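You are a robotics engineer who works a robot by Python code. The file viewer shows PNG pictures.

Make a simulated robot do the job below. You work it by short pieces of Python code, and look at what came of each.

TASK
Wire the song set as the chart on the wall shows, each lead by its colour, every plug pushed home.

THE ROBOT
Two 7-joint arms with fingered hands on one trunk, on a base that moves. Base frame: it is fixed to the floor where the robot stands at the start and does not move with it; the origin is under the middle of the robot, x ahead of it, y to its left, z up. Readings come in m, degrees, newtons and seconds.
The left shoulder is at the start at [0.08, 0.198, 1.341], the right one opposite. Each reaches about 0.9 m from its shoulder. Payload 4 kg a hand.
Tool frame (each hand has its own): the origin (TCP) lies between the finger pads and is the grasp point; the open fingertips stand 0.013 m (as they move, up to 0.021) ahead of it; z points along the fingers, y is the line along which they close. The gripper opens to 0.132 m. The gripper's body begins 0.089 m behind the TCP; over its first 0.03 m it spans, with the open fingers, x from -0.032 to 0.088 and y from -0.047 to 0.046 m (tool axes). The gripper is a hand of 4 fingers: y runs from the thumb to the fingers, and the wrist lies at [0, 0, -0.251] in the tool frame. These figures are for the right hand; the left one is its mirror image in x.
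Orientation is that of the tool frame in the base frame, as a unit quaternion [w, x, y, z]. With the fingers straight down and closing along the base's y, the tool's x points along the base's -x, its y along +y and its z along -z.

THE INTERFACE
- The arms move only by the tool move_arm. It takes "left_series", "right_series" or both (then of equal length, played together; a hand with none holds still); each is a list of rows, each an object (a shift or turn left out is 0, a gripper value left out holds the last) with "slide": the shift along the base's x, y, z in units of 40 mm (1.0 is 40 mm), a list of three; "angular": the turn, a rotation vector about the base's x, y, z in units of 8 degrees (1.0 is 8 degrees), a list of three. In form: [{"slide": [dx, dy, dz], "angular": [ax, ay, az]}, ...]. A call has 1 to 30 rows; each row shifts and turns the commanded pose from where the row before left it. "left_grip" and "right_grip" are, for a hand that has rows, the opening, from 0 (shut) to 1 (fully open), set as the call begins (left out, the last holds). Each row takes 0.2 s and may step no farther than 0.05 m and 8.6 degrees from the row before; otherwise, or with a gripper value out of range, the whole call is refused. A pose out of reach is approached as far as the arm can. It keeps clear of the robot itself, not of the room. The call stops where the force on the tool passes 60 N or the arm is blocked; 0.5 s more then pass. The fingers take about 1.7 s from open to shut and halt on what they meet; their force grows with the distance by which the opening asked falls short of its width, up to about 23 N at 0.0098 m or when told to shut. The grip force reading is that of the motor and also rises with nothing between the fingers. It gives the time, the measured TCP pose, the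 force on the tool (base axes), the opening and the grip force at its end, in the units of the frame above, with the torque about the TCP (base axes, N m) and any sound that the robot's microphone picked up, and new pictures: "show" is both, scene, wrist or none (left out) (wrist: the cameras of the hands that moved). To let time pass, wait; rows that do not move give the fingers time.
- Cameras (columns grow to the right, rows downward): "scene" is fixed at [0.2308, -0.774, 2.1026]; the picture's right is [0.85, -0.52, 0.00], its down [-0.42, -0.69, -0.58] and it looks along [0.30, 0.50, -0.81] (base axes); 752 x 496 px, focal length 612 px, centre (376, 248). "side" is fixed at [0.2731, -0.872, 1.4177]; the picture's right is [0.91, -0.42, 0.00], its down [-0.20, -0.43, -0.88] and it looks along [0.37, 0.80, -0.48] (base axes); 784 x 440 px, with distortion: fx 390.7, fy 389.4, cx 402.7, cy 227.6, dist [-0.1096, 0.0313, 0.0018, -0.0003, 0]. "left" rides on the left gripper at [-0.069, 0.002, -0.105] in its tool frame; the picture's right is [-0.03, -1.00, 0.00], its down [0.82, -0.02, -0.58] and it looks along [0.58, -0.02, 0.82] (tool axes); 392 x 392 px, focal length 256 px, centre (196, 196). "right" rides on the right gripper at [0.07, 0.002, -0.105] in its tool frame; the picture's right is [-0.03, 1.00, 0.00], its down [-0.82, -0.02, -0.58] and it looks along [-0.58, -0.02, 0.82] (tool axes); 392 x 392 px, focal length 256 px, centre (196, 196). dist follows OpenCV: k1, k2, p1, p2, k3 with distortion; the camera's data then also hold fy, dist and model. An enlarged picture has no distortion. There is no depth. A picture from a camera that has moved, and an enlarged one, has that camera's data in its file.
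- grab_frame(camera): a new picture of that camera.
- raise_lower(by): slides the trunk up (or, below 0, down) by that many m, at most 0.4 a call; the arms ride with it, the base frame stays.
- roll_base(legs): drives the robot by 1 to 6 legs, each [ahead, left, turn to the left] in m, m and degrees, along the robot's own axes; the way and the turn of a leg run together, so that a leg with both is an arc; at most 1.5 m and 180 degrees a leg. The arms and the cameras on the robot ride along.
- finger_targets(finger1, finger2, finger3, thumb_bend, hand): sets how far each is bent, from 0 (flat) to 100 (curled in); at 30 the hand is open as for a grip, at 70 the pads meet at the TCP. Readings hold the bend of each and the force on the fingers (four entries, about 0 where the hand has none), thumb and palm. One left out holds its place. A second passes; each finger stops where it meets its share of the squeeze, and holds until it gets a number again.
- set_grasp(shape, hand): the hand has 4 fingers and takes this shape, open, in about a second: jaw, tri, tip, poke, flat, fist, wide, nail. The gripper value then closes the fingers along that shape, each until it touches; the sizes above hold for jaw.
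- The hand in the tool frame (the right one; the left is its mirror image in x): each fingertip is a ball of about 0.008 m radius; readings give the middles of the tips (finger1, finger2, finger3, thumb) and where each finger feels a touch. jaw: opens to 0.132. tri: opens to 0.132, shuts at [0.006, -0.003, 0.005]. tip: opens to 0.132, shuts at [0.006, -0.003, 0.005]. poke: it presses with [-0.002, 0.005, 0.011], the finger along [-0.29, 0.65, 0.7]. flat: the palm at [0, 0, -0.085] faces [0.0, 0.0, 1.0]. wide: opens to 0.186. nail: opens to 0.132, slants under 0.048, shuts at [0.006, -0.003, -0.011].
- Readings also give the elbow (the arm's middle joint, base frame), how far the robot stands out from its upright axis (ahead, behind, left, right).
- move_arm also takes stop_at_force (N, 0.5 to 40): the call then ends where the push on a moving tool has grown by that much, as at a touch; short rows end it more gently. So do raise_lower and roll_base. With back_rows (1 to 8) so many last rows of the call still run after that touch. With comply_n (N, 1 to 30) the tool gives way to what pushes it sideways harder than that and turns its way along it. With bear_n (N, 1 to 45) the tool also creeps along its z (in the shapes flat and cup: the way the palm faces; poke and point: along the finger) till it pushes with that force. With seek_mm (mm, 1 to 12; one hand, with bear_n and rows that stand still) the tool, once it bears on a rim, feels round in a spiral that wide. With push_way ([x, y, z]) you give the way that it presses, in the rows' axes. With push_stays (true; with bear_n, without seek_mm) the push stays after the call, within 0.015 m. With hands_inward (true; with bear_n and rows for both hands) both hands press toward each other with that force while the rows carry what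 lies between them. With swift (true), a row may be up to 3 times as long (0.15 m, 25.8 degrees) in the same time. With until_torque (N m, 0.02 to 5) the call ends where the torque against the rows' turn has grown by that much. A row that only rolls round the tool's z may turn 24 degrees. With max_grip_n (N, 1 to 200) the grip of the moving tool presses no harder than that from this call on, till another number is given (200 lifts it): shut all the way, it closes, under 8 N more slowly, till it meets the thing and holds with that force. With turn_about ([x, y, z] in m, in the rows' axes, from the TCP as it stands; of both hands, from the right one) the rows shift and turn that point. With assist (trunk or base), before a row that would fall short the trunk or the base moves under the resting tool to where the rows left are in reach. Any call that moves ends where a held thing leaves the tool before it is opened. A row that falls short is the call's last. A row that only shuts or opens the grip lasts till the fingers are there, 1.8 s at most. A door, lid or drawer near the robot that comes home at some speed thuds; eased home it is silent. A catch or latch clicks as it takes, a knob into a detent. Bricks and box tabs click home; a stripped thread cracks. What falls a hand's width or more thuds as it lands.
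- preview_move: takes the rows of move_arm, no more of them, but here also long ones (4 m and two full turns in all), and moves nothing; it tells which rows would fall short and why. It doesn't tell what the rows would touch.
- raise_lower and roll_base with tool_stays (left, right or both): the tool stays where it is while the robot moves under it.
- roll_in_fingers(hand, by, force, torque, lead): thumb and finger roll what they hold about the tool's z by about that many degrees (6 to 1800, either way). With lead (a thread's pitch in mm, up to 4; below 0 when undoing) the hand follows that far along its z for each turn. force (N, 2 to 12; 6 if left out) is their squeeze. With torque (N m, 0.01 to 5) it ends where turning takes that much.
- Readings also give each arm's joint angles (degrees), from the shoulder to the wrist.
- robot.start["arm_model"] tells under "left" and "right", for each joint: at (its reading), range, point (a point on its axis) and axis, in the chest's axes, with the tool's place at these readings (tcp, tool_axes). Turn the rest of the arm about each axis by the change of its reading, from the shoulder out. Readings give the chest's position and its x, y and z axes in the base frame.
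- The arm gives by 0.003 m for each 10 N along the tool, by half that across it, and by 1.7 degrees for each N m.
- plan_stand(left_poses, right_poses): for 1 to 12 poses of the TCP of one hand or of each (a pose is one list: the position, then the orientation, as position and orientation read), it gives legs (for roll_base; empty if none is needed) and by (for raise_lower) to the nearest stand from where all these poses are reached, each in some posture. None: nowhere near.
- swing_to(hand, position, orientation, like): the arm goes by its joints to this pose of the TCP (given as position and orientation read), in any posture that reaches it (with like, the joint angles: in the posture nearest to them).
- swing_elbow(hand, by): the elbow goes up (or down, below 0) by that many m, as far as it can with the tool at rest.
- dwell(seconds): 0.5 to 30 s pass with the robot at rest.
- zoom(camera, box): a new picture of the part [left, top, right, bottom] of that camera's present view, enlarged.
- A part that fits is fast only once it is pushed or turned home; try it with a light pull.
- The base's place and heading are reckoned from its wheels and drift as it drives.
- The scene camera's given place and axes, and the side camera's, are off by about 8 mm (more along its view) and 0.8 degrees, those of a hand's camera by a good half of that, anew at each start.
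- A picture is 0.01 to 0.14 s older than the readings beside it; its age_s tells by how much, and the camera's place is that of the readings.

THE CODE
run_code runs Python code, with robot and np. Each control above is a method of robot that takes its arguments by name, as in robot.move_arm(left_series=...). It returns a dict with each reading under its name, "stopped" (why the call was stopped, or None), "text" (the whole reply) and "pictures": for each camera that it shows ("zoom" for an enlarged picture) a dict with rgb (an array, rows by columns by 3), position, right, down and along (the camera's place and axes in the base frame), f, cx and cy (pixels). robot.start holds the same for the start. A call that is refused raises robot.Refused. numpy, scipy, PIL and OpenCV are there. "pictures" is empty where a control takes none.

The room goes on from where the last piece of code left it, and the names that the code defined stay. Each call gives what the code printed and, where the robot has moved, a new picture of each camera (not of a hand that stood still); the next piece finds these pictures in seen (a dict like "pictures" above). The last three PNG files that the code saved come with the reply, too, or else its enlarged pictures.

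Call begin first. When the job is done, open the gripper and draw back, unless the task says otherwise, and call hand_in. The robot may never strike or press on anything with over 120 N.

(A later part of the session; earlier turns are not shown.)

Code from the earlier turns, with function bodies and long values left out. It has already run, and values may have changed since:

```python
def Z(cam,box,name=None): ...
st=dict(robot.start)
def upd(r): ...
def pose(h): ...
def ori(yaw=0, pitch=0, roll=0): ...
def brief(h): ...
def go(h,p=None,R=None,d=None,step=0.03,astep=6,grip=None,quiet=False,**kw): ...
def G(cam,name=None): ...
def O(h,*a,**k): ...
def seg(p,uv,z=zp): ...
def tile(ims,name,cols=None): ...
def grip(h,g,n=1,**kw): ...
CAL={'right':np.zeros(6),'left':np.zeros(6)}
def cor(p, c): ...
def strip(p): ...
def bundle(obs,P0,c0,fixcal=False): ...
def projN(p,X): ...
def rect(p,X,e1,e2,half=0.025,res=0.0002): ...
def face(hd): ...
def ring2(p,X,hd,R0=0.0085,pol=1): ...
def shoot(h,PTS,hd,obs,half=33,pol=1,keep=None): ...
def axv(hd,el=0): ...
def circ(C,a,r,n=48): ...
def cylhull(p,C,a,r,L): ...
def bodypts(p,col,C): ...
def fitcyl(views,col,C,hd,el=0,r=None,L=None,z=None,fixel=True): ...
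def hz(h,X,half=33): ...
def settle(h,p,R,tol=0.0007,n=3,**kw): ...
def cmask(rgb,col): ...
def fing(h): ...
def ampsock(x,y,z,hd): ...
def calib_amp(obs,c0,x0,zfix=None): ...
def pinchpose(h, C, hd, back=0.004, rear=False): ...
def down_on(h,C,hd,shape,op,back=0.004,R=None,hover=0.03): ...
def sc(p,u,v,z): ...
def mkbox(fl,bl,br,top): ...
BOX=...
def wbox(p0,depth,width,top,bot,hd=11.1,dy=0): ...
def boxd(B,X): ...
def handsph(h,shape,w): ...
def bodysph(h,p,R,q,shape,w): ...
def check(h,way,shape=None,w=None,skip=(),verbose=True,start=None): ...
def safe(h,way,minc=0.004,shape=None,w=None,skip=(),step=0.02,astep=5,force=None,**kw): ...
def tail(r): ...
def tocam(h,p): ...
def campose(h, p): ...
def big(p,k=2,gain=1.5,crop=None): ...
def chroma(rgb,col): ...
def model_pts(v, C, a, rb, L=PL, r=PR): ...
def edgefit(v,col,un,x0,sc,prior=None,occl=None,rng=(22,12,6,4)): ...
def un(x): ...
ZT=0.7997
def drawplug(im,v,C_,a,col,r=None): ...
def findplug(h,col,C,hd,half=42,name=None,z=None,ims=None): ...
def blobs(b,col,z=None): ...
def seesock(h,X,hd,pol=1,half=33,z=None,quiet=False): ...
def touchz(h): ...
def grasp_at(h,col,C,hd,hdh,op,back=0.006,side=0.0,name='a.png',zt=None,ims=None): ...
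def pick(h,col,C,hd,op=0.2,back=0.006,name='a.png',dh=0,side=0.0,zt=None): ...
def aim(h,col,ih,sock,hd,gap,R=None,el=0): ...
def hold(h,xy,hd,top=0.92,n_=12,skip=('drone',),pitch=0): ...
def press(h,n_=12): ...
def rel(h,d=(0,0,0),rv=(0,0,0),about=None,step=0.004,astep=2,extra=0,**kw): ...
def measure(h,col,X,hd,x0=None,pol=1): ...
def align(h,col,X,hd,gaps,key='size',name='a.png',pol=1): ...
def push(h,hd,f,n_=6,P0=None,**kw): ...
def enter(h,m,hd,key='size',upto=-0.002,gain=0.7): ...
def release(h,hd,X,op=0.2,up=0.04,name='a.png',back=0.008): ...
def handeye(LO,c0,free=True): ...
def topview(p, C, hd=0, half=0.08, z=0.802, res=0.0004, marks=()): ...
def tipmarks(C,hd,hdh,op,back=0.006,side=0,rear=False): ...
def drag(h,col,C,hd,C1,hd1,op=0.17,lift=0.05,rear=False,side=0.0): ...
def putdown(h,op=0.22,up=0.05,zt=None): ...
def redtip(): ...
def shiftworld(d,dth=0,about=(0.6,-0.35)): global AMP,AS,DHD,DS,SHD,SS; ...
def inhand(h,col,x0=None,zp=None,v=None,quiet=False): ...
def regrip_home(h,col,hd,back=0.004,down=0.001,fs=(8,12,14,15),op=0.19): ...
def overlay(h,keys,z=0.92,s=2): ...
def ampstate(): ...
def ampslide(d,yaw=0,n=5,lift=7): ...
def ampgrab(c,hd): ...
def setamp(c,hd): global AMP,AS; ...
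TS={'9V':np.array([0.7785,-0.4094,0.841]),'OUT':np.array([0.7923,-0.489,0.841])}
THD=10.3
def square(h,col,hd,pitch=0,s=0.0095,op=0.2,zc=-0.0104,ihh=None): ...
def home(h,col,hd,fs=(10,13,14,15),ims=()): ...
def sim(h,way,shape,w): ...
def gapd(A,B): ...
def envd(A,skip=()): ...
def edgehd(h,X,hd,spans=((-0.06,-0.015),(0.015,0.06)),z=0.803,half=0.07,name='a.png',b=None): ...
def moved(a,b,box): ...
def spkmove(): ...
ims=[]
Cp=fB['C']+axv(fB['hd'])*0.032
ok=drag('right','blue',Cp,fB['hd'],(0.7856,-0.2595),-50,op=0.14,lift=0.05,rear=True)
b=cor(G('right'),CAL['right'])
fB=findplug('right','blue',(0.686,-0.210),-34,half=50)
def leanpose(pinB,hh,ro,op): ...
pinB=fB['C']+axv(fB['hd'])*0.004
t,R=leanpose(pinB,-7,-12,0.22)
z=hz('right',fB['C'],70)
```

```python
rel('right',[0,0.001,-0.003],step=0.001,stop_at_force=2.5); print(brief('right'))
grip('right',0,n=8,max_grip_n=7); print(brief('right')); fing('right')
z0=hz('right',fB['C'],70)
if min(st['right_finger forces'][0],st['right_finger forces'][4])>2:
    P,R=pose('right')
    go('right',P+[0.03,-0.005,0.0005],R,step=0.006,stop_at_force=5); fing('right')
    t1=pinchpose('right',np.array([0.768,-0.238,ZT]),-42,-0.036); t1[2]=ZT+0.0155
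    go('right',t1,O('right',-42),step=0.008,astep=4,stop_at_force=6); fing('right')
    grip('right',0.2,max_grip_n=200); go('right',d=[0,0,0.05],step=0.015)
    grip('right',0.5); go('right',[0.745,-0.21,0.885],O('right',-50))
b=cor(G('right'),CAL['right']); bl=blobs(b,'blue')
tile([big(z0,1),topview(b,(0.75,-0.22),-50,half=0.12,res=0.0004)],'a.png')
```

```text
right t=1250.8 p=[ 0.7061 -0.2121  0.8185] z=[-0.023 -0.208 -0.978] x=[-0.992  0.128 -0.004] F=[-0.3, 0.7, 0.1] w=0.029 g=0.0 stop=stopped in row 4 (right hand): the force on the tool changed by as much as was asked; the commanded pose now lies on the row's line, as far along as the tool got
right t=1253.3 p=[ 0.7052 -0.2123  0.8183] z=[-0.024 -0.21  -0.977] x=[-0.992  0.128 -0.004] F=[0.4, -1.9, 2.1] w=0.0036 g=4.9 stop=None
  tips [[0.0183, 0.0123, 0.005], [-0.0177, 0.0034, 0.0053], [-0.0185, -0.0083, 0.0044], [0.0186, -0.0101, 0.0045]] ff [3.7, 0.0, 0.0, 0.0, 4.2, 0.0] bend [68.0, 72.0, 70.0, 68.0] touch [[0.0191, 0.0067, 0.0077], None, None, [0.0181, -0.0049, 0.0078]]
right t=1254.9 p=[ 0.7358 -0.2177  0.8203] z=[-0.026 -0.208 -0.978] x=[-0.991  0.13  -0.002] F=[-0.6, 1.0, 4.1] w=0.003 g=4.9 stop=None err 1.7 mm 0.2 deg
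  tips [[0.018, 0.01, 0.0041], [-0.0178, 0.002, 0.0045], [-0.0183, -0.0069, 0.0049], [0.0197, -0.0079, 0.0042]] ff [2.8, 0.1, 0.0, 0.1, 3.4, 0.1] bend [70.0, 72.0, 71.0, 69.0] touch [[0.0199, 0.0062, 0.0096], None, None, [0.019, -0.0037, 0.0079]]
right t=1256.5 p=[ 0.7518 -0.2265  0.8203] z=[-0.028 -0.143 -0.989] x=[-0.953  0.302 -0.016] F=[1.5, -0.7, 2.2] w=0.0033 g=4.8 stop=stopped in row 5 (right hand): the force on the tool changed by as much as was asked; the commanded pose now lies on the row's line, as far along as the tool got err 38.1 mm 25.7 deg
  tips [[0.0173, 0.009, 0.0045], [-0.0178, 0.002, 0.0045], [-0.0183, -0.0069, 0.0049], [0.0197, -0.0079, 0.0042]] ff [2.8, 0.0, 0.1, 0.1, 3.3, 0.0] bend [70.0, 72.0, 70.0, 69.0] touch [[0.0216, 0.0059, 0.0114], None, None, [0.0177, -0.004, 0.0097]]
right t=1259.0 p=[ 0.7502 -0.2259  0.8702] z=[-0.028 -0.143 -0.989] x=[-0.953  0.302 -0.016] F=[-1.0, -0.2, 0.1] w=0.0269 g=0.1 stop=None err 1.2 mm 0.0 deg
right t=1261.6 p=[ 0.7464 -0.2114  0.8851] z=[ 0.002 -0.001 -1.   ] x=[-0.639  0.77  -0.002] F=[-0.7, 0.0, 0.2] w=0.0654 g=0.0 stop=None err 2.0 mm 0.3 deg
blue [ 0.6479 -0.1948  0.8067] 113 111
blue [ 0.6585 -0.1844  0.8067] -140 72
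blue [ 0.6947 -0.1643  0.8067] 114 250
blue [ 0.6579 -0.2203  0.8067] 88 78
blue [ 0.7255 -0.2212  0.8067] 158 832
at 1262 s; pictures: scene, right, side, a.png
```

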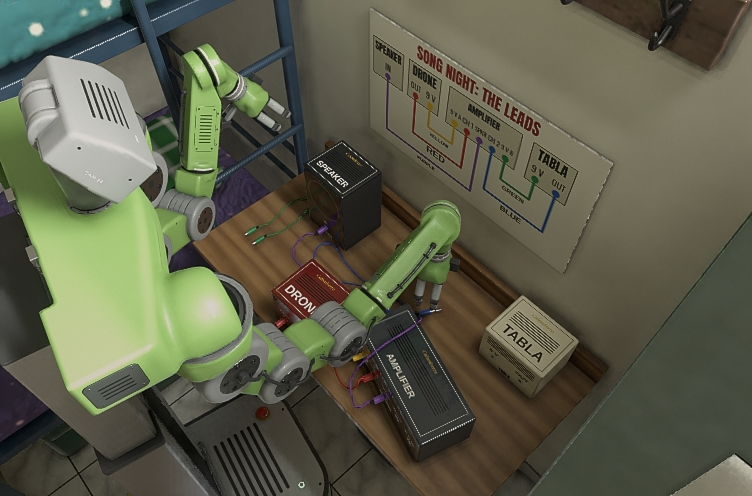

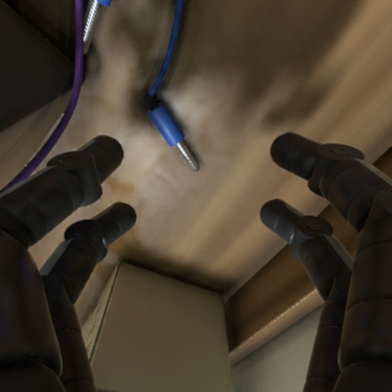

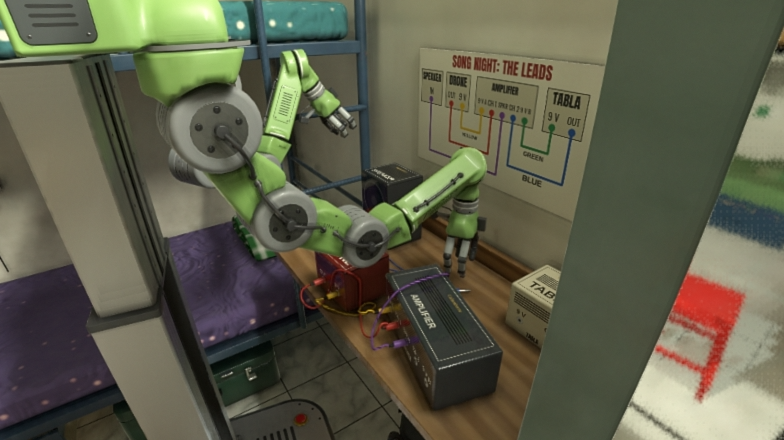

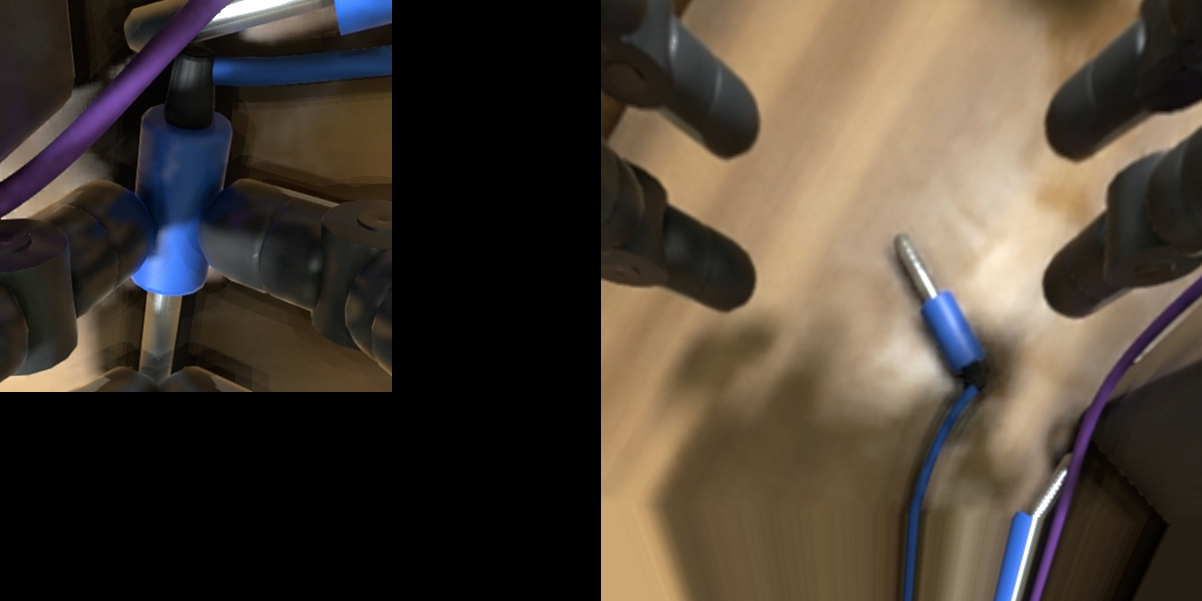

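```python
grip('right',0.3)
ims=[]; fB=findplug('right','blue',(0.7255,-0.2212),-22,half=48,ims=ims)
ok=drag('right','blue',fB['C'],fB['hd']-13,(0.772,-0.245),-48,op=0.19,lift=0.05,rear=True)
if ok:
    go('right',[0.755,-0.225,0.90],O('right',-45),quiet=True)
    upd(robot.set_grasp(shape='nail',hand='right')); grip('right',0.5)
    go('right',[0.755,-0.225,0.875],O('right',-45),stop_at_force=4)
    fB=findplug('right','blue',(0.772,-0.245),-45,half=48,ims=ims)
    b=cor(G('right'),CAL['right']); f1=fB
    tile(ims[-1:]+[topview(b,f1['C'],f1['hd'],half=0.07,res=0.0003,marks=tipmarks(f1['C'],f1['hd'],f1['hd']+dh,op,back=bk,side=sd)) for dh,op,bk,sd in[(0,0.19,0.006,-0.001),(8,0.19,0.006,-0.001)]],'a.png')
```

```text
blue C [ 0.7245 -0.2214  0.8067] hd -21.6 rms 0.222
clear {'amp': (0.016, 'hand', 1, 1.0)} ik 0.0 [ -8.  33.  16.  54. 134. 128. 100.]
right t=1268.8 p=[ 0.7374 -0.2294  0.8172] z=[ 0.004 -0.001 -1.   ] x=[-0.827  0.562 -0.004] F=[0.3, -0.1, 0.0] w=0.0241 g=0.1 stop=None
  tips [[0.0183, 0.0203, 0.0045], [-0.0186, 0.0213, 0.0043], [-0.018, -0.0204, 0.0043], [0.0194, -0.0203, 0.0064]] ff [0.1, 0.1, 0.0, 0.0, 0.0, 0.0] bend [63.0, 62.0, 63.0, 63.0] touch [[0.0216, 0.0059, 0.0114], None, None, [0.0177, -0.004, 0.0097]]
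right t=1272.0 p=[ 0.7384 -0.2309  0.8166] z=[ 0.006 -0.002 -1.   ] x=[-0.827  0.562 -0.006] F=[1.0, 0.2, 3.5] w=0.0052 g=7.2 stop=None
  tips [[0.0179, 0.0138, 0.0047], [-0.0176, 0.0062, 0.004], [-0.0187, -0.0045, 0.0029], [0.0189, -0.0113, 0.0047]] ff [7.1, 3.5, 3.3, 0.0, 7.6, 0.1] bend [67.0, 71.0, 72.0, 68.0] touch [[0.0195, 0.0079, 0.0063], [-0.0166, 0.0029, 0.0095], [-0.0196, -0.0004, 0.0091], [0.0205, -0.0052, 0.0055]]
right t=1273.9 p=[ 0.784  -0.259   0.8162] z=[-0.005 -0.002 -1.   ] x=[-0.667  0.745  0.002] F=[-1.1, 1.0, 2.9] w=0.005 g=6.6 stop=None err 1.5 mm 0.4 deg
  tips [[0.0179, 0.0138, 0.0047], [-0.0176, 0.0062, 0.004], [-0.0178, -0.0043, 0.0038], [0.0181, -0.0117, 0.005]] ff [7.1, 3.8, 3.4, 0.1, 7.7, 0.0] bend [67.0, 71.0, 72.0, 68.0] touch [[0.0192, 0.0072, 0.0051], [-0.0174, 0.0031, 0.0096], [-0.0161, -0.0009, 0.0099], [0.0191, -0.0047, 0.0056]]
right t=1276.6 p=[ 0.783  -0.2578  0.8669] z=[-0.003 -0.003 -1.   ] x=[-0.667  0.745  0.   ] F=[0.1, 0.6, -0.4] w=0.0266 g=0.1 stop=None err 1.1 mm 0.0 deg
right t=1281.7 p=[ 0.757  -0.223   0.8739] z=[-0.004 -0.005 -1.   ] x=[-0.708  0.706 -0.   ] F=[-0.9, 0.4, 0.2] w=0.0659 g=0.0 stop=None err 3.0 mm 0.4 deg
blue C [ 0.7692 -0.2484  0.8067] hd -45.8 rms 0.069
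at 1282 s; pictures: scene, right, side, a.png
```

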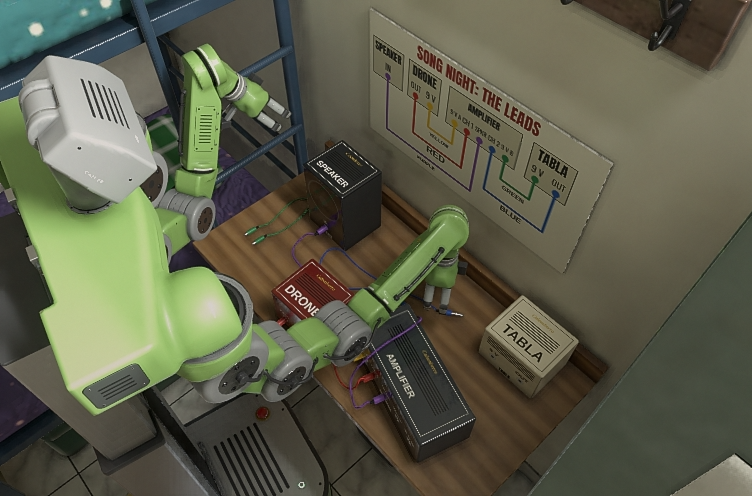

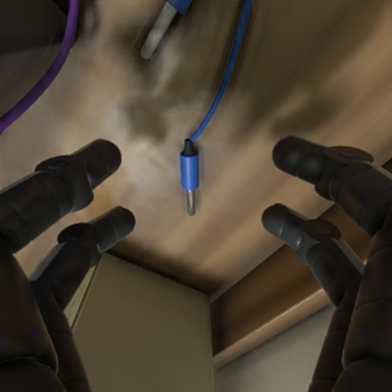

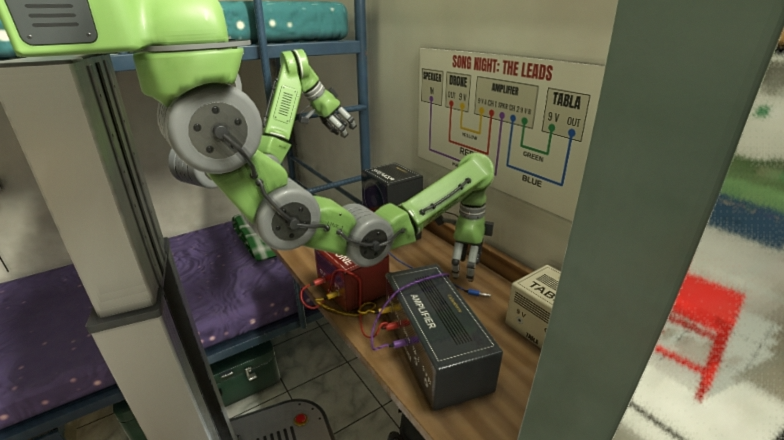

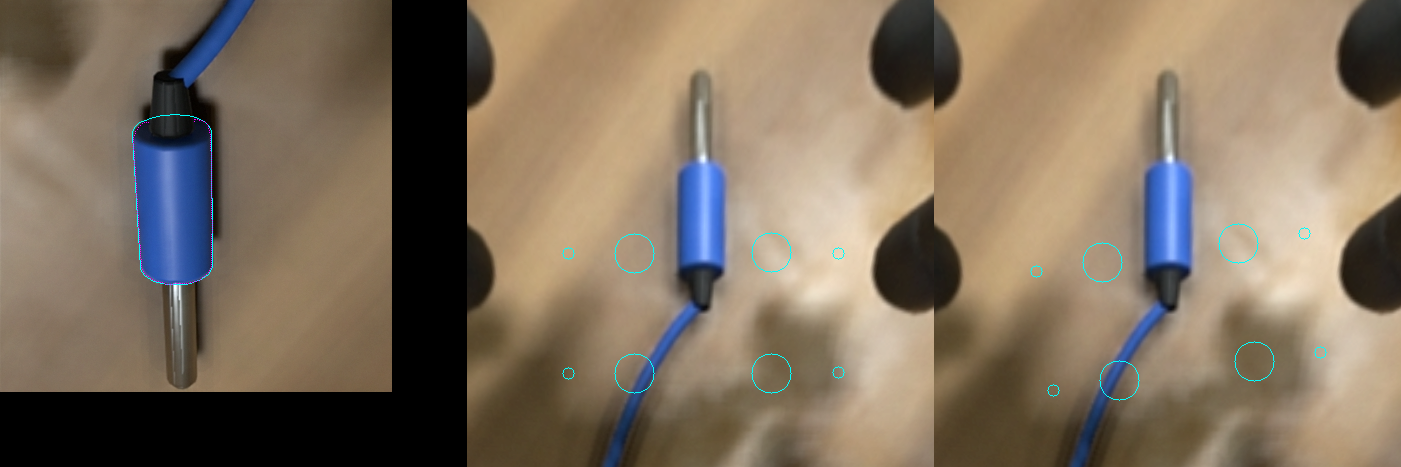

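```python
ih=pick('right','blue',fB['C'],fB['hd'],op=0.30,back=0.006,dh=0)
a=Z('scene',[290,215,470,334]); tile([ih['im'],big(a,1)],'b.png')
```

```text
clear {'amp': (0.013, 'hand', 0, 1.0)} ik 0.0 [-11.  28.  11.  56. 141. 117. 107.]
blue C [ 0.7703 -0.247   0.8067] hd -45.4 rms 0.156
right t=1287.9 p=[ 0.7553 -0.2288  0.7962] z=[ 0.005 -0.004 -1.   ] x=[-0.702  0.712 -0.006] F=[-1.0, -0.2, 4.1] w=0.0391 g=0.1 stop=None
  tips [[0.0176, 0.0264, -0.0109], [-0.0183, 0.0288, -0.0112], [-0.0184, -0.0278, -0.0117], [0.0194, -0.0265, -0.0104]] ff [0.8, 0.8, 0.3, 0.1, 1.4, 0.0] bend [63.0, 62.0, 62.0, 46.0] touch [[0.0208, 0.0225, -0.0037], [-0.0158, 0.0238, -0.0031], [-0.0144, -0.0226, -0.0033], [0.0181, -0.0269, -0.0035]]
  tips [[0.0175, 0.0056, -0.0099], [-0.0189, 0.0126, -0.0109], [-0.0181, -0.0138, -0.0117], [0.019, -0.0095, -0.0097]] ff [1.0, 4.1, 4.3, 0.0, 1.3, 0.1] bend [75.0, 72.0, 72.0, 61.0] touch [[0.017, 0.0057, -0.0031], [-0.0175, 0.0074, -0.01], [-0.018, -0.0066, -0.01], [0.0179, -0.0083, -0.0029]]
in hand y,s,z mm [-0.1 11.6 -9.4] touch z -9.4 yaw/pitch [-0.9  4.1] rb 3.9 dr -0.06 med 0.055 [21, 19, 16]
right t=1293.0 p=[ 0.7548 -0.2304  0.8171] z=[ 0.003 -0.003 -1.   ] x=[-0.702  0.712 -0.004] F=[0.2, 0.5, 0.7] w=0.002 g=13.8 stop=None
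  tips [[0.0171, 0.0053, -0.0093], [-0.0176, 0.0118, -0.0115], [-0.0176, -0.0115, -0.012], [0.018, -0.009, -0.0094]] ff [0.0, 11.3, 11.5, 0.1, 0.0, 0.0] bend [76.0, 73.0, 73.0, 61.0] touch [None, [-0.0175, 0.0077, -0.0127], [-0.0181, -0.0065, -0.0116], None]
in hand y,s,z mm [ -0.2  10.2 -11.5] touch z -11.5 yaw/pitch [-0.8  3.5] rb 3.7 dr -0.18 med 0.054 [21, 18, 8]
at 1293 s; pictures: scene, right, side, a.png, b.png
```

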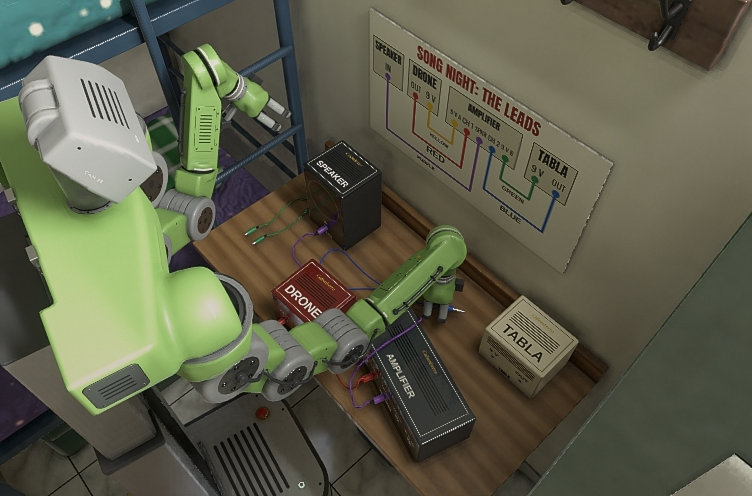

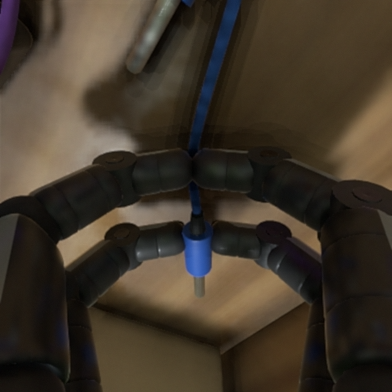

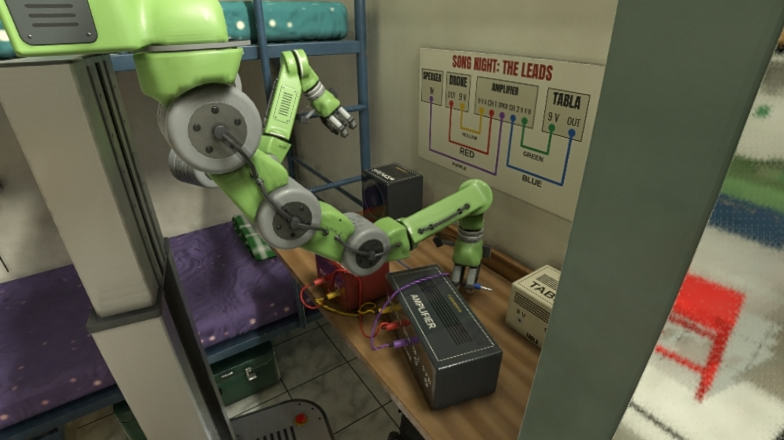

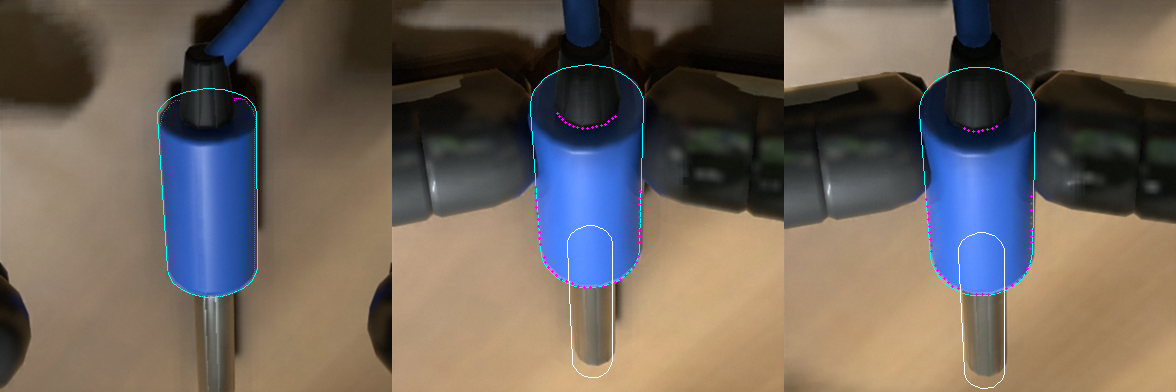

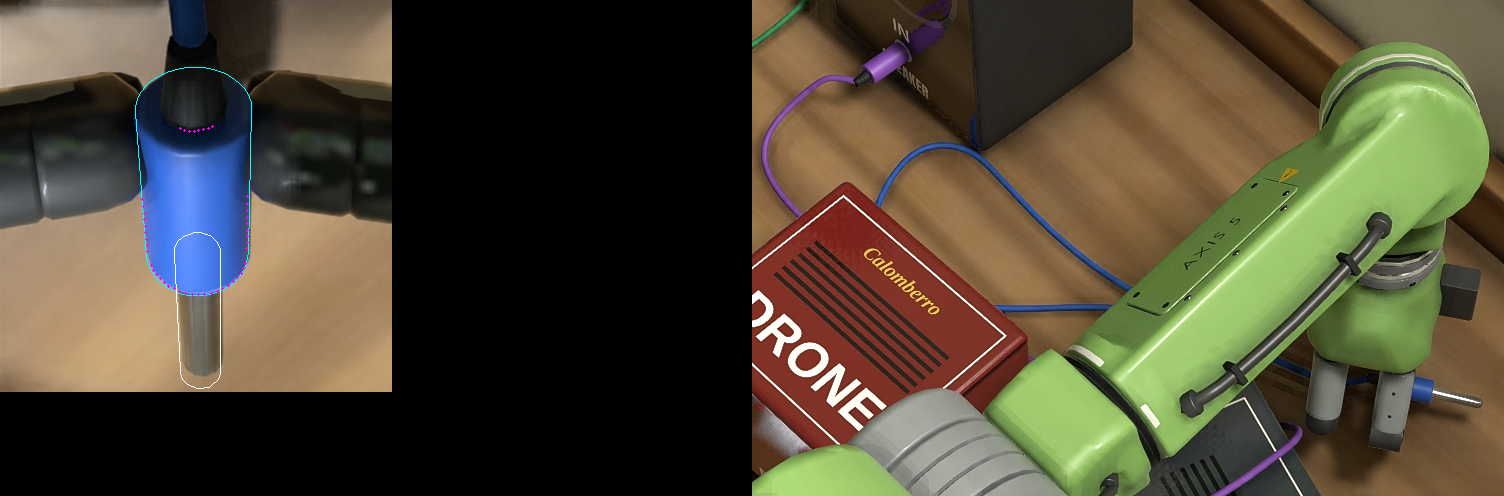

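```python
ph=np.array([0.705,-0.505,0.90])
assert safe('right',[((0.76,-0.24,0.90),O('right',-45)),((0.74,-0.33,0.95),O('right',-45)),((0.71,-0.46,0.95),O('right',-15)),((0.705,-0.505,0.94),O('right',10))],minc=0.003,step=0.012)
ih=inhand('right','blue'); fing('right')
a=Z('scene',[320,225,560,425]); tile([ih['im'],big(a,1),overlay('right',('amp','tabla'),z=0.915,s=1)],'a.png')
```

```text
clear {'amp': (0.025, 'hand', 0, 0.2)} ik 0.0 [ 21.   9.  59.  42. 124. 143.   3.]
right t=1302.3 p=[ 0.704  -0.5041  0.9401] z=[ 0.    -0.002 -1.   ] x=[-0.985 -0.171  0.   ] F=[0.3, -0.2, -0.2] w=0.0019 g=14.0 stop=None err 1.3 mm 0.2 deg
in hand y,s,z mm [ -0.   10.  -11.7] touch z -11.6 yaw/pitch [-1.   4.2] rb 3.5 dr -0.05 med 0.047 [21, 18, 9]
  tips [[0.0171, 0.0053, -0.0093], [-0.0176, 0.0118, -0.0115], [-0.0176, -0.0115, -0.012], [0.018, -0.009, -0.0094]] ff [0.0, 11.4, 11.5, 0.0, 0.1, 0.0] bend [76.0, 73.0, 73.0, 61.0] touch [None, [-0.0182, 0.0071, -0.012], [-0.0187, -0.0065, -0.0123], None]
at 1302 s; pictures: scene, right, side
```

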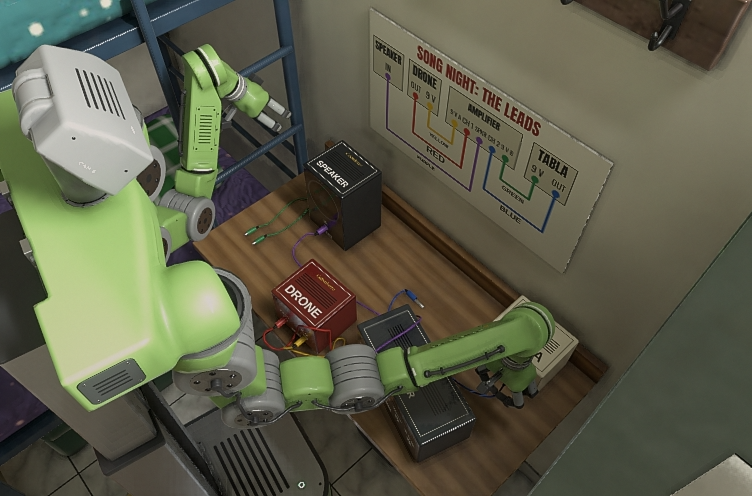

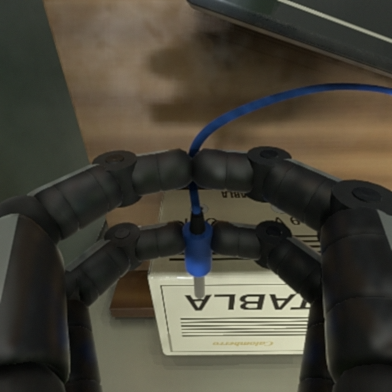

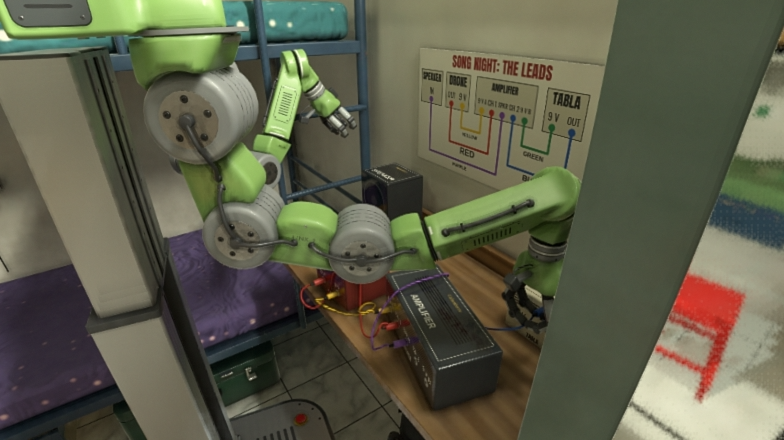

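```python
hd=THD
R=O('right',hd+0.9); tip=ih['C']+ih['a']*0.0441; pt=TS['OUT']-axv(hd)*0.017-R@tip; print(pt)
assert safe('right',[(pt+[0,0,0.06],R),(pt+[0,0,0.025],R),(pt+[0,0,0.002],R)],minc=0.001,step=0.008,force=3)
m=measure('right','blue',TS['OUT'],hd,pol=-1); print(m['S'])
tile([m['ih']['im'],big(m['ss']['pic'],1,1.5),overlay('right',('amp','tabla'),z=0.915,s=1)],'a.png')
```

```text
[ 0.7048 -0.505   0.8332]
clear {'amp': (0.008, 'hand', 2, 1.0)} ik 0.0 [ 21.  10.  45.  40. 141. 116.  19.]
right t=1308.0 p=[ 0.7046 -0.505   0.8366] z=[ 0.002  0.    -1.   ] x=[-0.982 -0.189 -0.002] F=[0.0, -0.3, 0.2] w=0.0019 g=14.6 stop=None err 1.4 mm 0.3 deg
in hand y,s,z mm [ -0.1  10.2 -11.3] touch z -11.2 yaw/pitch [-0.8  3.5] rb 3.8 dr 0.02 med 0.043 [21, 18, 8]
ok True gap,left,up mm: size [18.1 -0.2 -4.7] z [15.6 -0.2 -3.2] | yaw err 0.1 elev -3.3 sock [ 0.7926 -0.4909  0.8394]
{'size': array([ 0.7926, -0.4909,  0.8394]), 'z': array([ 0.7901, -0.4913,  0.841 ]), 'face': array([ 0.7926, -0.4909,  0.8394])}
at 1308 s; pictures: scene, right, side, a.png
```

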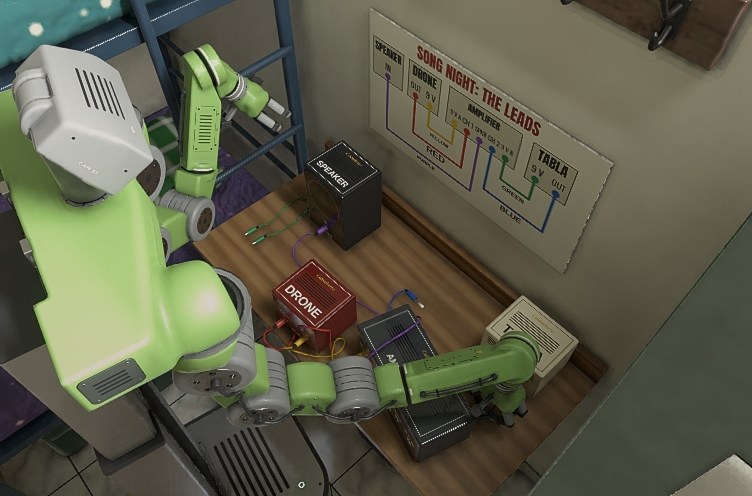

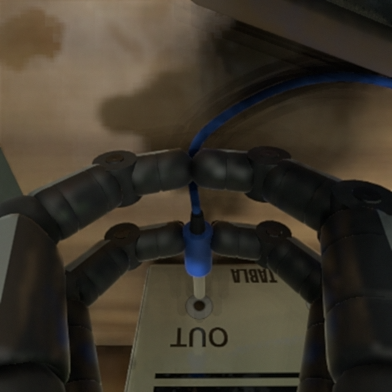

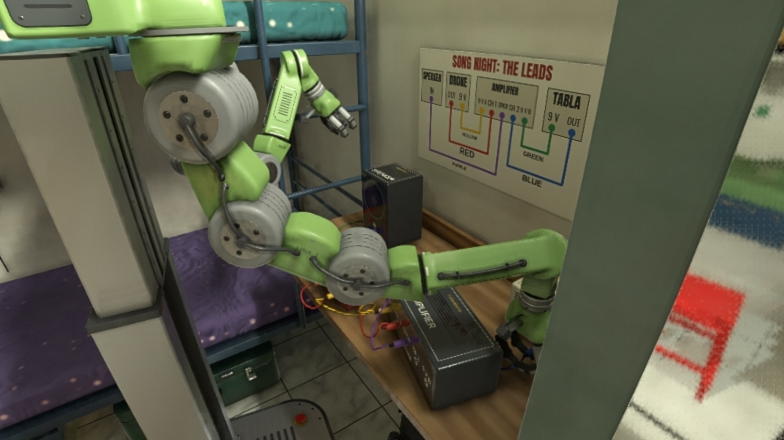

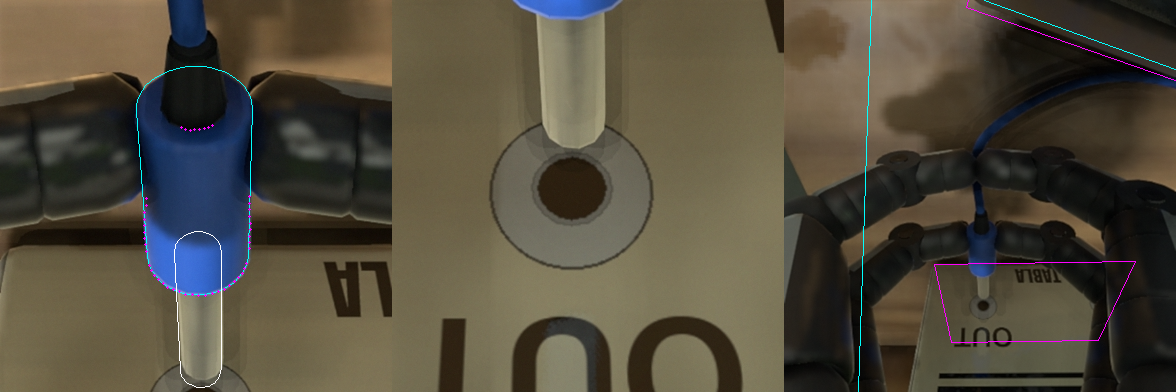

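```python
X=m['S']['z'].copy(); X[2]=0.8406
e=m['e']['z']; rel('right',axv(hd)*(e[0]-0.0125)+axv(hd+90)*e[1]+[0,0,e[2]-0.0004],step=0.002,extra=1,stop_at_force=3)
m=measure('right','blue',X,hd,pol=-1); ims=[big(m['ss']['pic'],1)]
assert m['ss']['ok'] and abs(m['e']['z'][1])<0.002 and abs(m['e']['z'][2])<0.0025
P0=enter('right',m,hd,key='z',upto=-0.005)
i0=inhand('right','blue'); ims.append(i0['im'])
if not st['stopped']:
    P,R=pose('right'); el=np.degrees(np.arcsin((R@i0['a'])[2])); print('elev',el)
    r=rel('right',axv(hd)*0.005+[0,0,0.048*np.radians(el)],step=0.001,stop_at_force=3); print(brief('right'),(pose('right')[0]-P0)@axv(hd))
    i=inhand('right','blue'); ims.append(i['im'])
tile(ims,'a.png')
```

```text
in hand y,s,z mm [ -0.1  10.2 -11.2] touch z -11.2 yaw/pitch [-0.8  3.2] rb 3.9 dr 0.0 med 0.048 [21, 18, 8]
ok True gap,left,up mm: size [12.7 -0.3  1. ] z [13.8 -0.3  0.3] | yaw err 0.1 elev -3.5 sock [ 0.7899 -0.4902  0.8413]
entered mm [5.1 0.4 0.3] [-0.5, 0.5, 0.1] None
  | stops so far: 2
in hand y,s,z mm [ -0.   10.2 -11.4] touch z -11.6 yaw/pitch [-1.1  4.4] rb 3.7 dr -0.11 med 0.032 [21, 18, 8]
elev -4.473332790278117
right t=1317.2 p=[ 0.7309 -0.5004  0.8295] z=[-0.002 -0.004 -1.   ] x=[-0.982 -0.191  0.002] F=[0.7, 0.7, -0.5] w=0.0019 g=14.2 stop=None 0.009467640293966366
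in hand y,s,z mm [ -0.2  11.2 -11.1] touch z -11.2 yaw/pitch [-0.4  3.5] rb 2.7 dr -0.04 med 0.033 [21, 20, 16]
at 1317 s; pictures: scene, right, side, a.png
```

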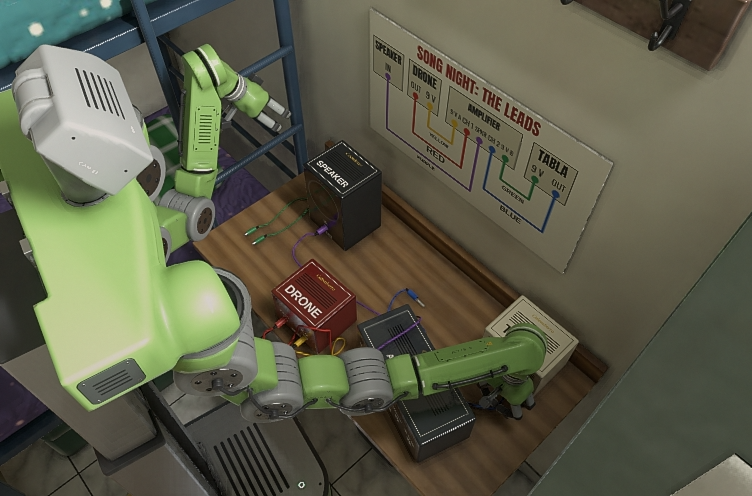

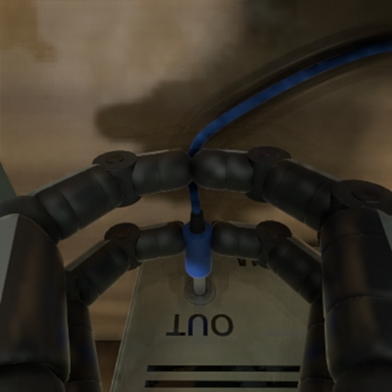

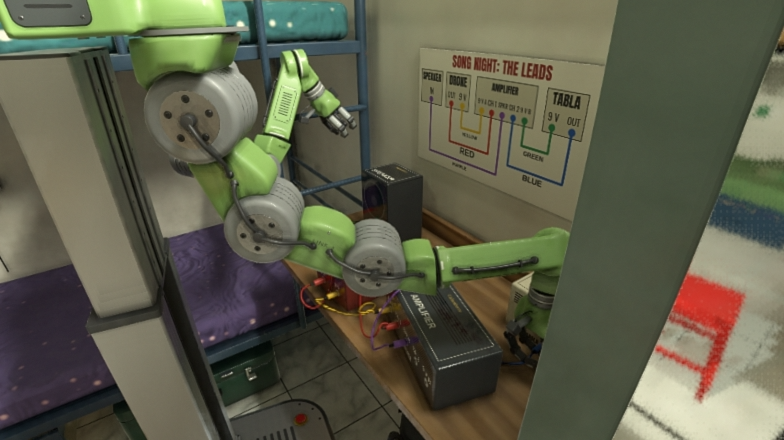

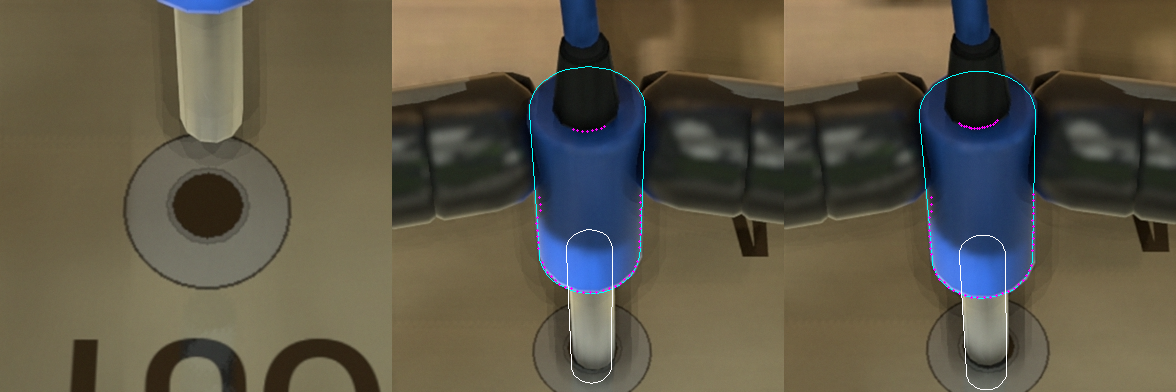

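```python
refT=Z('scene',[470,285,600,405])
for f in (4,6,7):
    sn=push('right',hd,f,6,P0)
    if (pose('right')[0]-P0)@axv(hd)>0.019: break
i=inhand('right','blue'); P,R=pose('right'); print('plug elev',np.degrees(np.arcsin((R@i['a'])[2])).round(1),'C',P+R@i['C']); fing('right')
tile([i['im'],G('right')],'a.png')
```

```text
push 4 travel mm [13.1  0.9 -3.5] F mean [-1.8  0.3 -0. ] now -3.2 None   | stops so far: 2
push 6 travel mm [12.6 -0.6 -4.4] F mean [-4.6  0.7 -0.3] now -5.6 None   | stops so far: 2
push 7 travel mm [12.9 -0.7 -4.1] F mean [-6.1  1.  -0.6] now -6.4 None   | stops so far: 2
in hand y,s,z mm [  0.1  10.2 -11.1] touch z -11.2 yaw/pitch [-0.7  1.7] rb 3.1 dr -0.07 med 0.038 [21, 18, 17]
plug elev -1.8 C [ 0.7622 -0.4956  0.8393]
  tips [[0.0171, 0.0053, -0.0093], [-0.0176, 0.0118, -0.0115], [-0.0176, -0.0115, -0.012], [0.0191, -0.0087, -0.0101]] ff [0.0, 12.5, 11.4, 0.1, 0.0, 0.0] bend [76.0, 73.0, 73.0, 61.0] touch [None, [-0.0184, 0.0069, -0.0114], [-0.0172, -0.0068, -0.0122], None]
at 1321 s; pictures: scene, right, side, a.png
```

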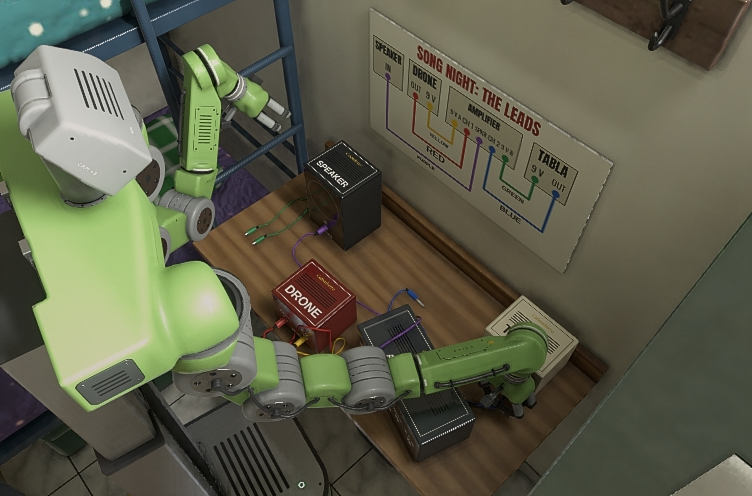

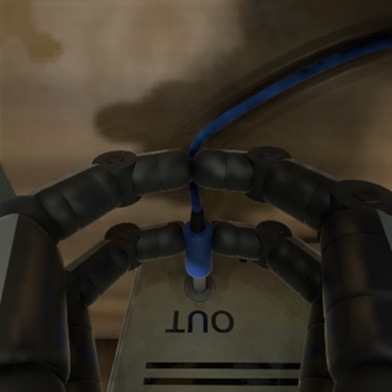

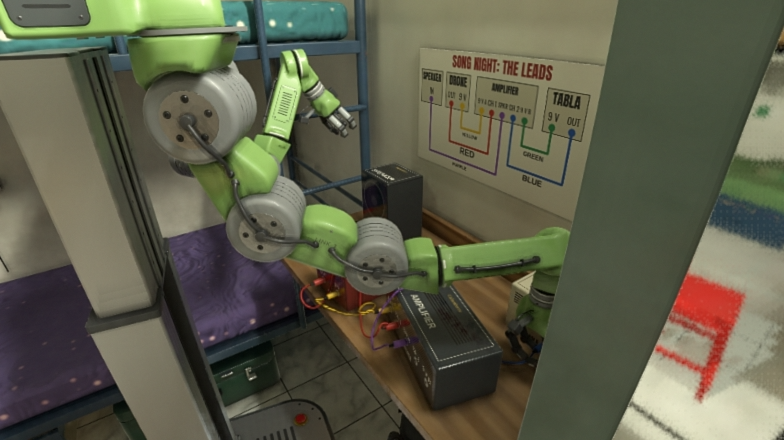

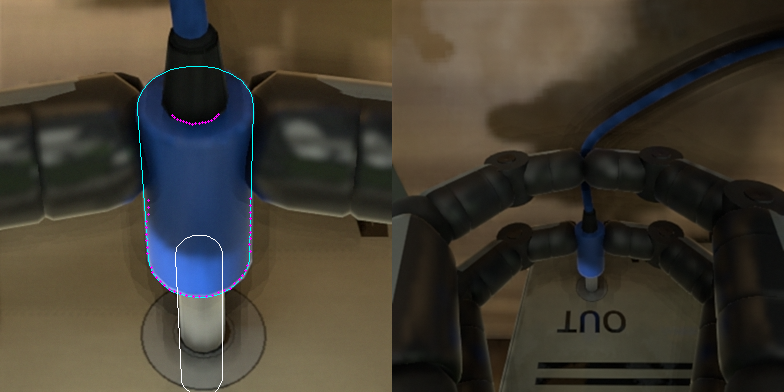

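```python
push('right',hd,1,5,P0)
rel('right',axv(hd+90)*0.0013,step=0.001,extra=1)
sn=push('right',hd,5,6,P0)
i=inhand('right','blue'); P,R=pose('right'); print('plug elev',np.degrees(np.arcsin((R@i['a'])[2])).round(1),'C',P+R@i['C'],st['right_ft_torque'])
z=hz('right',m['S']['z'],33); tile([i['im'],np.clip(z['rgb']*1.8,0,255).astype(np.uint8)],'a.png')
```

```text
push 1 travel mm [12.3 -0.4 -4. ] F mean [-3.1  0.6 -0.6] now -0.4 None   | stops so far: 2
push 5 travel mm [15.   1.8 -2.8] F mean [-3.8 -0.  -0.8] now -4.8 None   | stops so far: 2
in hand y,s,z mm [  0.   10.2 -11. ] touch z -11.3 yaw/pitch [-1.7  1.6] rb 3.2 dr -0.12 med 0.033 [21, 19, 13]
plug elev -1.7 C [ 0.7639 -0.4931  0.8406] [-0.02, -0.08, -0.01]
at 1325 s; pictures: scene, side, a.png
```

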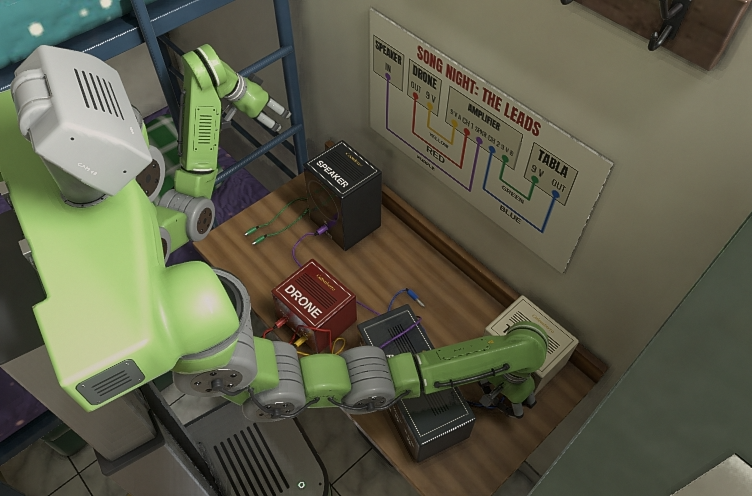

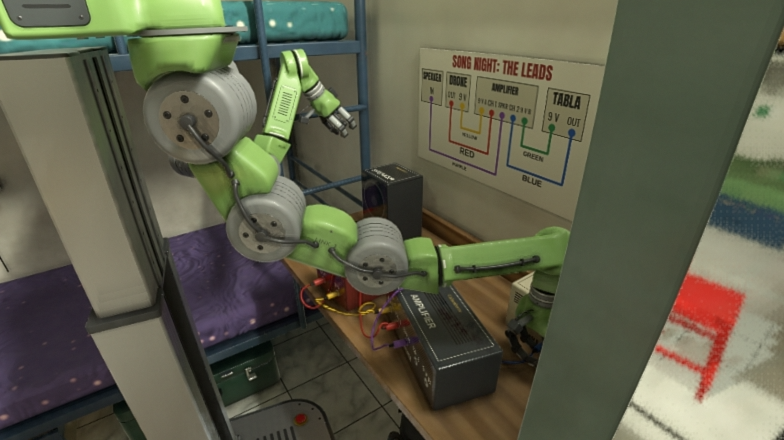

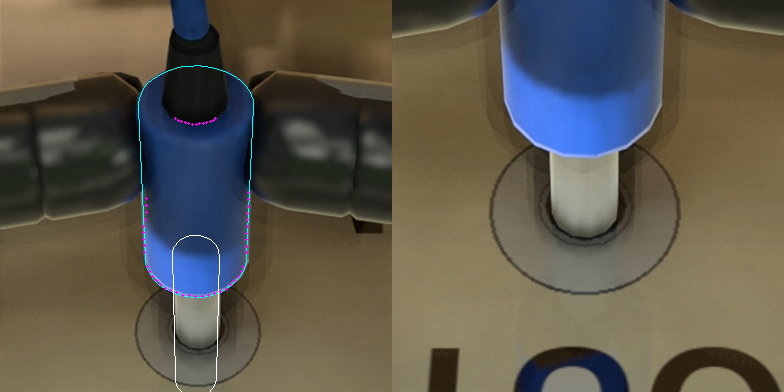

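```python
def tabmove():
    cur=Z('scene',[470,285,600,405]); return moved(refT,cur,(230,40,420,130))
for f in (7,8):
    sn=push('right',hd,f,6,P0); print(tabmove())
grip('right',0,n=3,max_grip_n=20)
for f in (10,12):
    sn=push('right',hd,f,6,P0); print(tabmove())
    if sn: break
i=inhand('right','blue'); P,R=pose('right'); print('plug elev',np.degrees(np.arcsin((R@i['a'])[2])).round(1),'C',P+R@i['C'],st['right_ft_torque'])
tile([i['im'],G('right'),big(Z('scene',[470,285,600,405]),1)],'a.png')
```

```text
push 7 travel mm [16.2  1.4 -2.5] F mean [-5.9 -0.  -0.6] now -6.1 None   | stops so far: 2
(0, 0, 1.0)
push 8 travel mm [16.8  1.7 -3.7] F mean [-6.9  0.  -1. ] now -6.4 None   | stops so far: 2
(0, 0, 1.0)
push 10 travel mm [18.7  1.3 -4. ] F mean [-6.   0.  -0.9] now -7.1 None   | stops so far: 2
(0, 0, 1.0)
push 12 travel mm [22.5  1.1 -4.1] F mean [-8.2 -0.6 -1.4] now -10.0 None   | stops so far: 2
(1, 0, 0.98)
in hand y,s,z mm [ -0.    9.7 -10.9] touch z -11.2 yaw/pitch [-2.2 -1.2] rb 3.7 dr -0.16 med 0.036 [21, 16, 7]
plug elev 1.0 C [ 0.7709 -0.4927  0.8396] [0.03, -0.12, -0.04]
at 1331 s; pictures: scene, right, side
```

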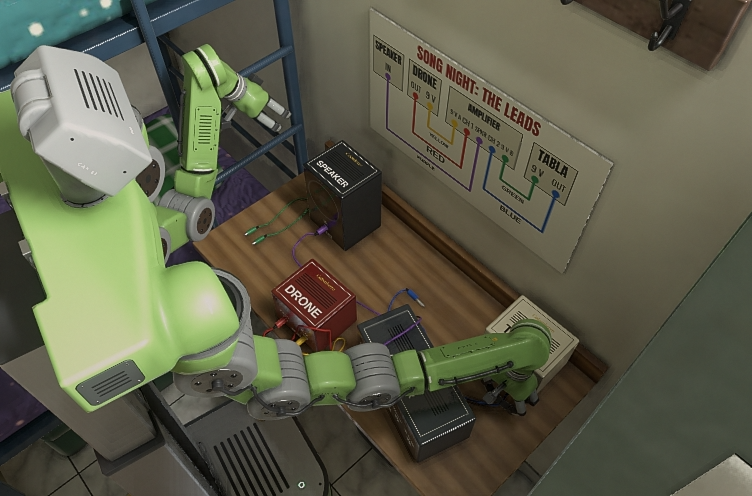

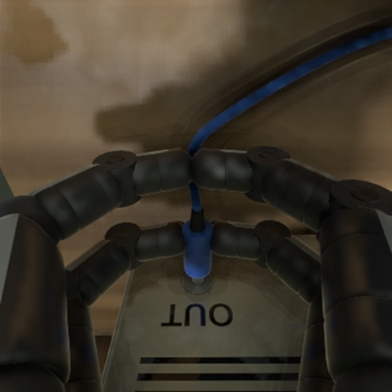

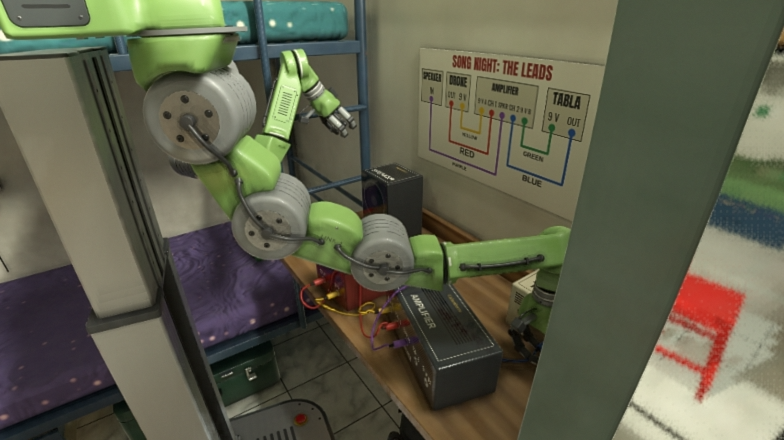

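```python
rel('right',[0,0,0.001],step=0.001)
for f in (13,14,14):
    sn=push('right',hd,f,6,P0); print(tabmove())
    if sn: break
i=inhand('right','blue'); P,R=pose('right'); print('plug elev',np.degrees(np.arcsin((R@i['a'])[2])).round(1),'C',P+R@i['C'],st['right_ft_torque']); fing('right')
tile([i['im'],G('right'),Z('scene',[470,285,600,405])['rgb']],'a.png')
```

```text
push 13 travel mm [24.   0.9 -3.4] F mean [-9.1 -2.4 -2.1] now -10.3 None   | stops so far: 2
(2, -2, 0.94)
push 14 travel mm [32.8 -0.  -3.4] F mean [-7.9 -3.  -2.7] now -9.0 None   | stops so far: 2
(6, -9, 0.91)
push 14 travel mm [32.2  0.3 -3.4] F mean [-12.5  -2.2  -1.7] now -12.8 None   | stops so far: 2
(6, -9, 0.91)
in hand y,s,z mm [ -0.4   8.1 -11.7] touch z -11.8 yaw/pitch [-0.9 -0.9] rb 3.7 dr -0.27 med 0.051 [21, 17, 13]
plug elev 0.8 C [ 0.779  -0.4923  0.841 ] [0.03, -0.11, -0.05]
  tips [[0.018, 0.0042, -0.0097], [-0.0177, 0.0106, -0.012], [-0.0181, -0.0125, -0.0111], [0.0192, -0.0094, -0.0098]] ff [0.1, 16.5, 18.7, 0.0, 0.0, 0.0] bend [76.0, 74.0, 73.0, 61.0] touch [None, [-0.0182, 0.0061, -0.0121], [-0.0181, -0.0066, -0.0128], None]
at 1336 s; pictures: scene, right, side
```

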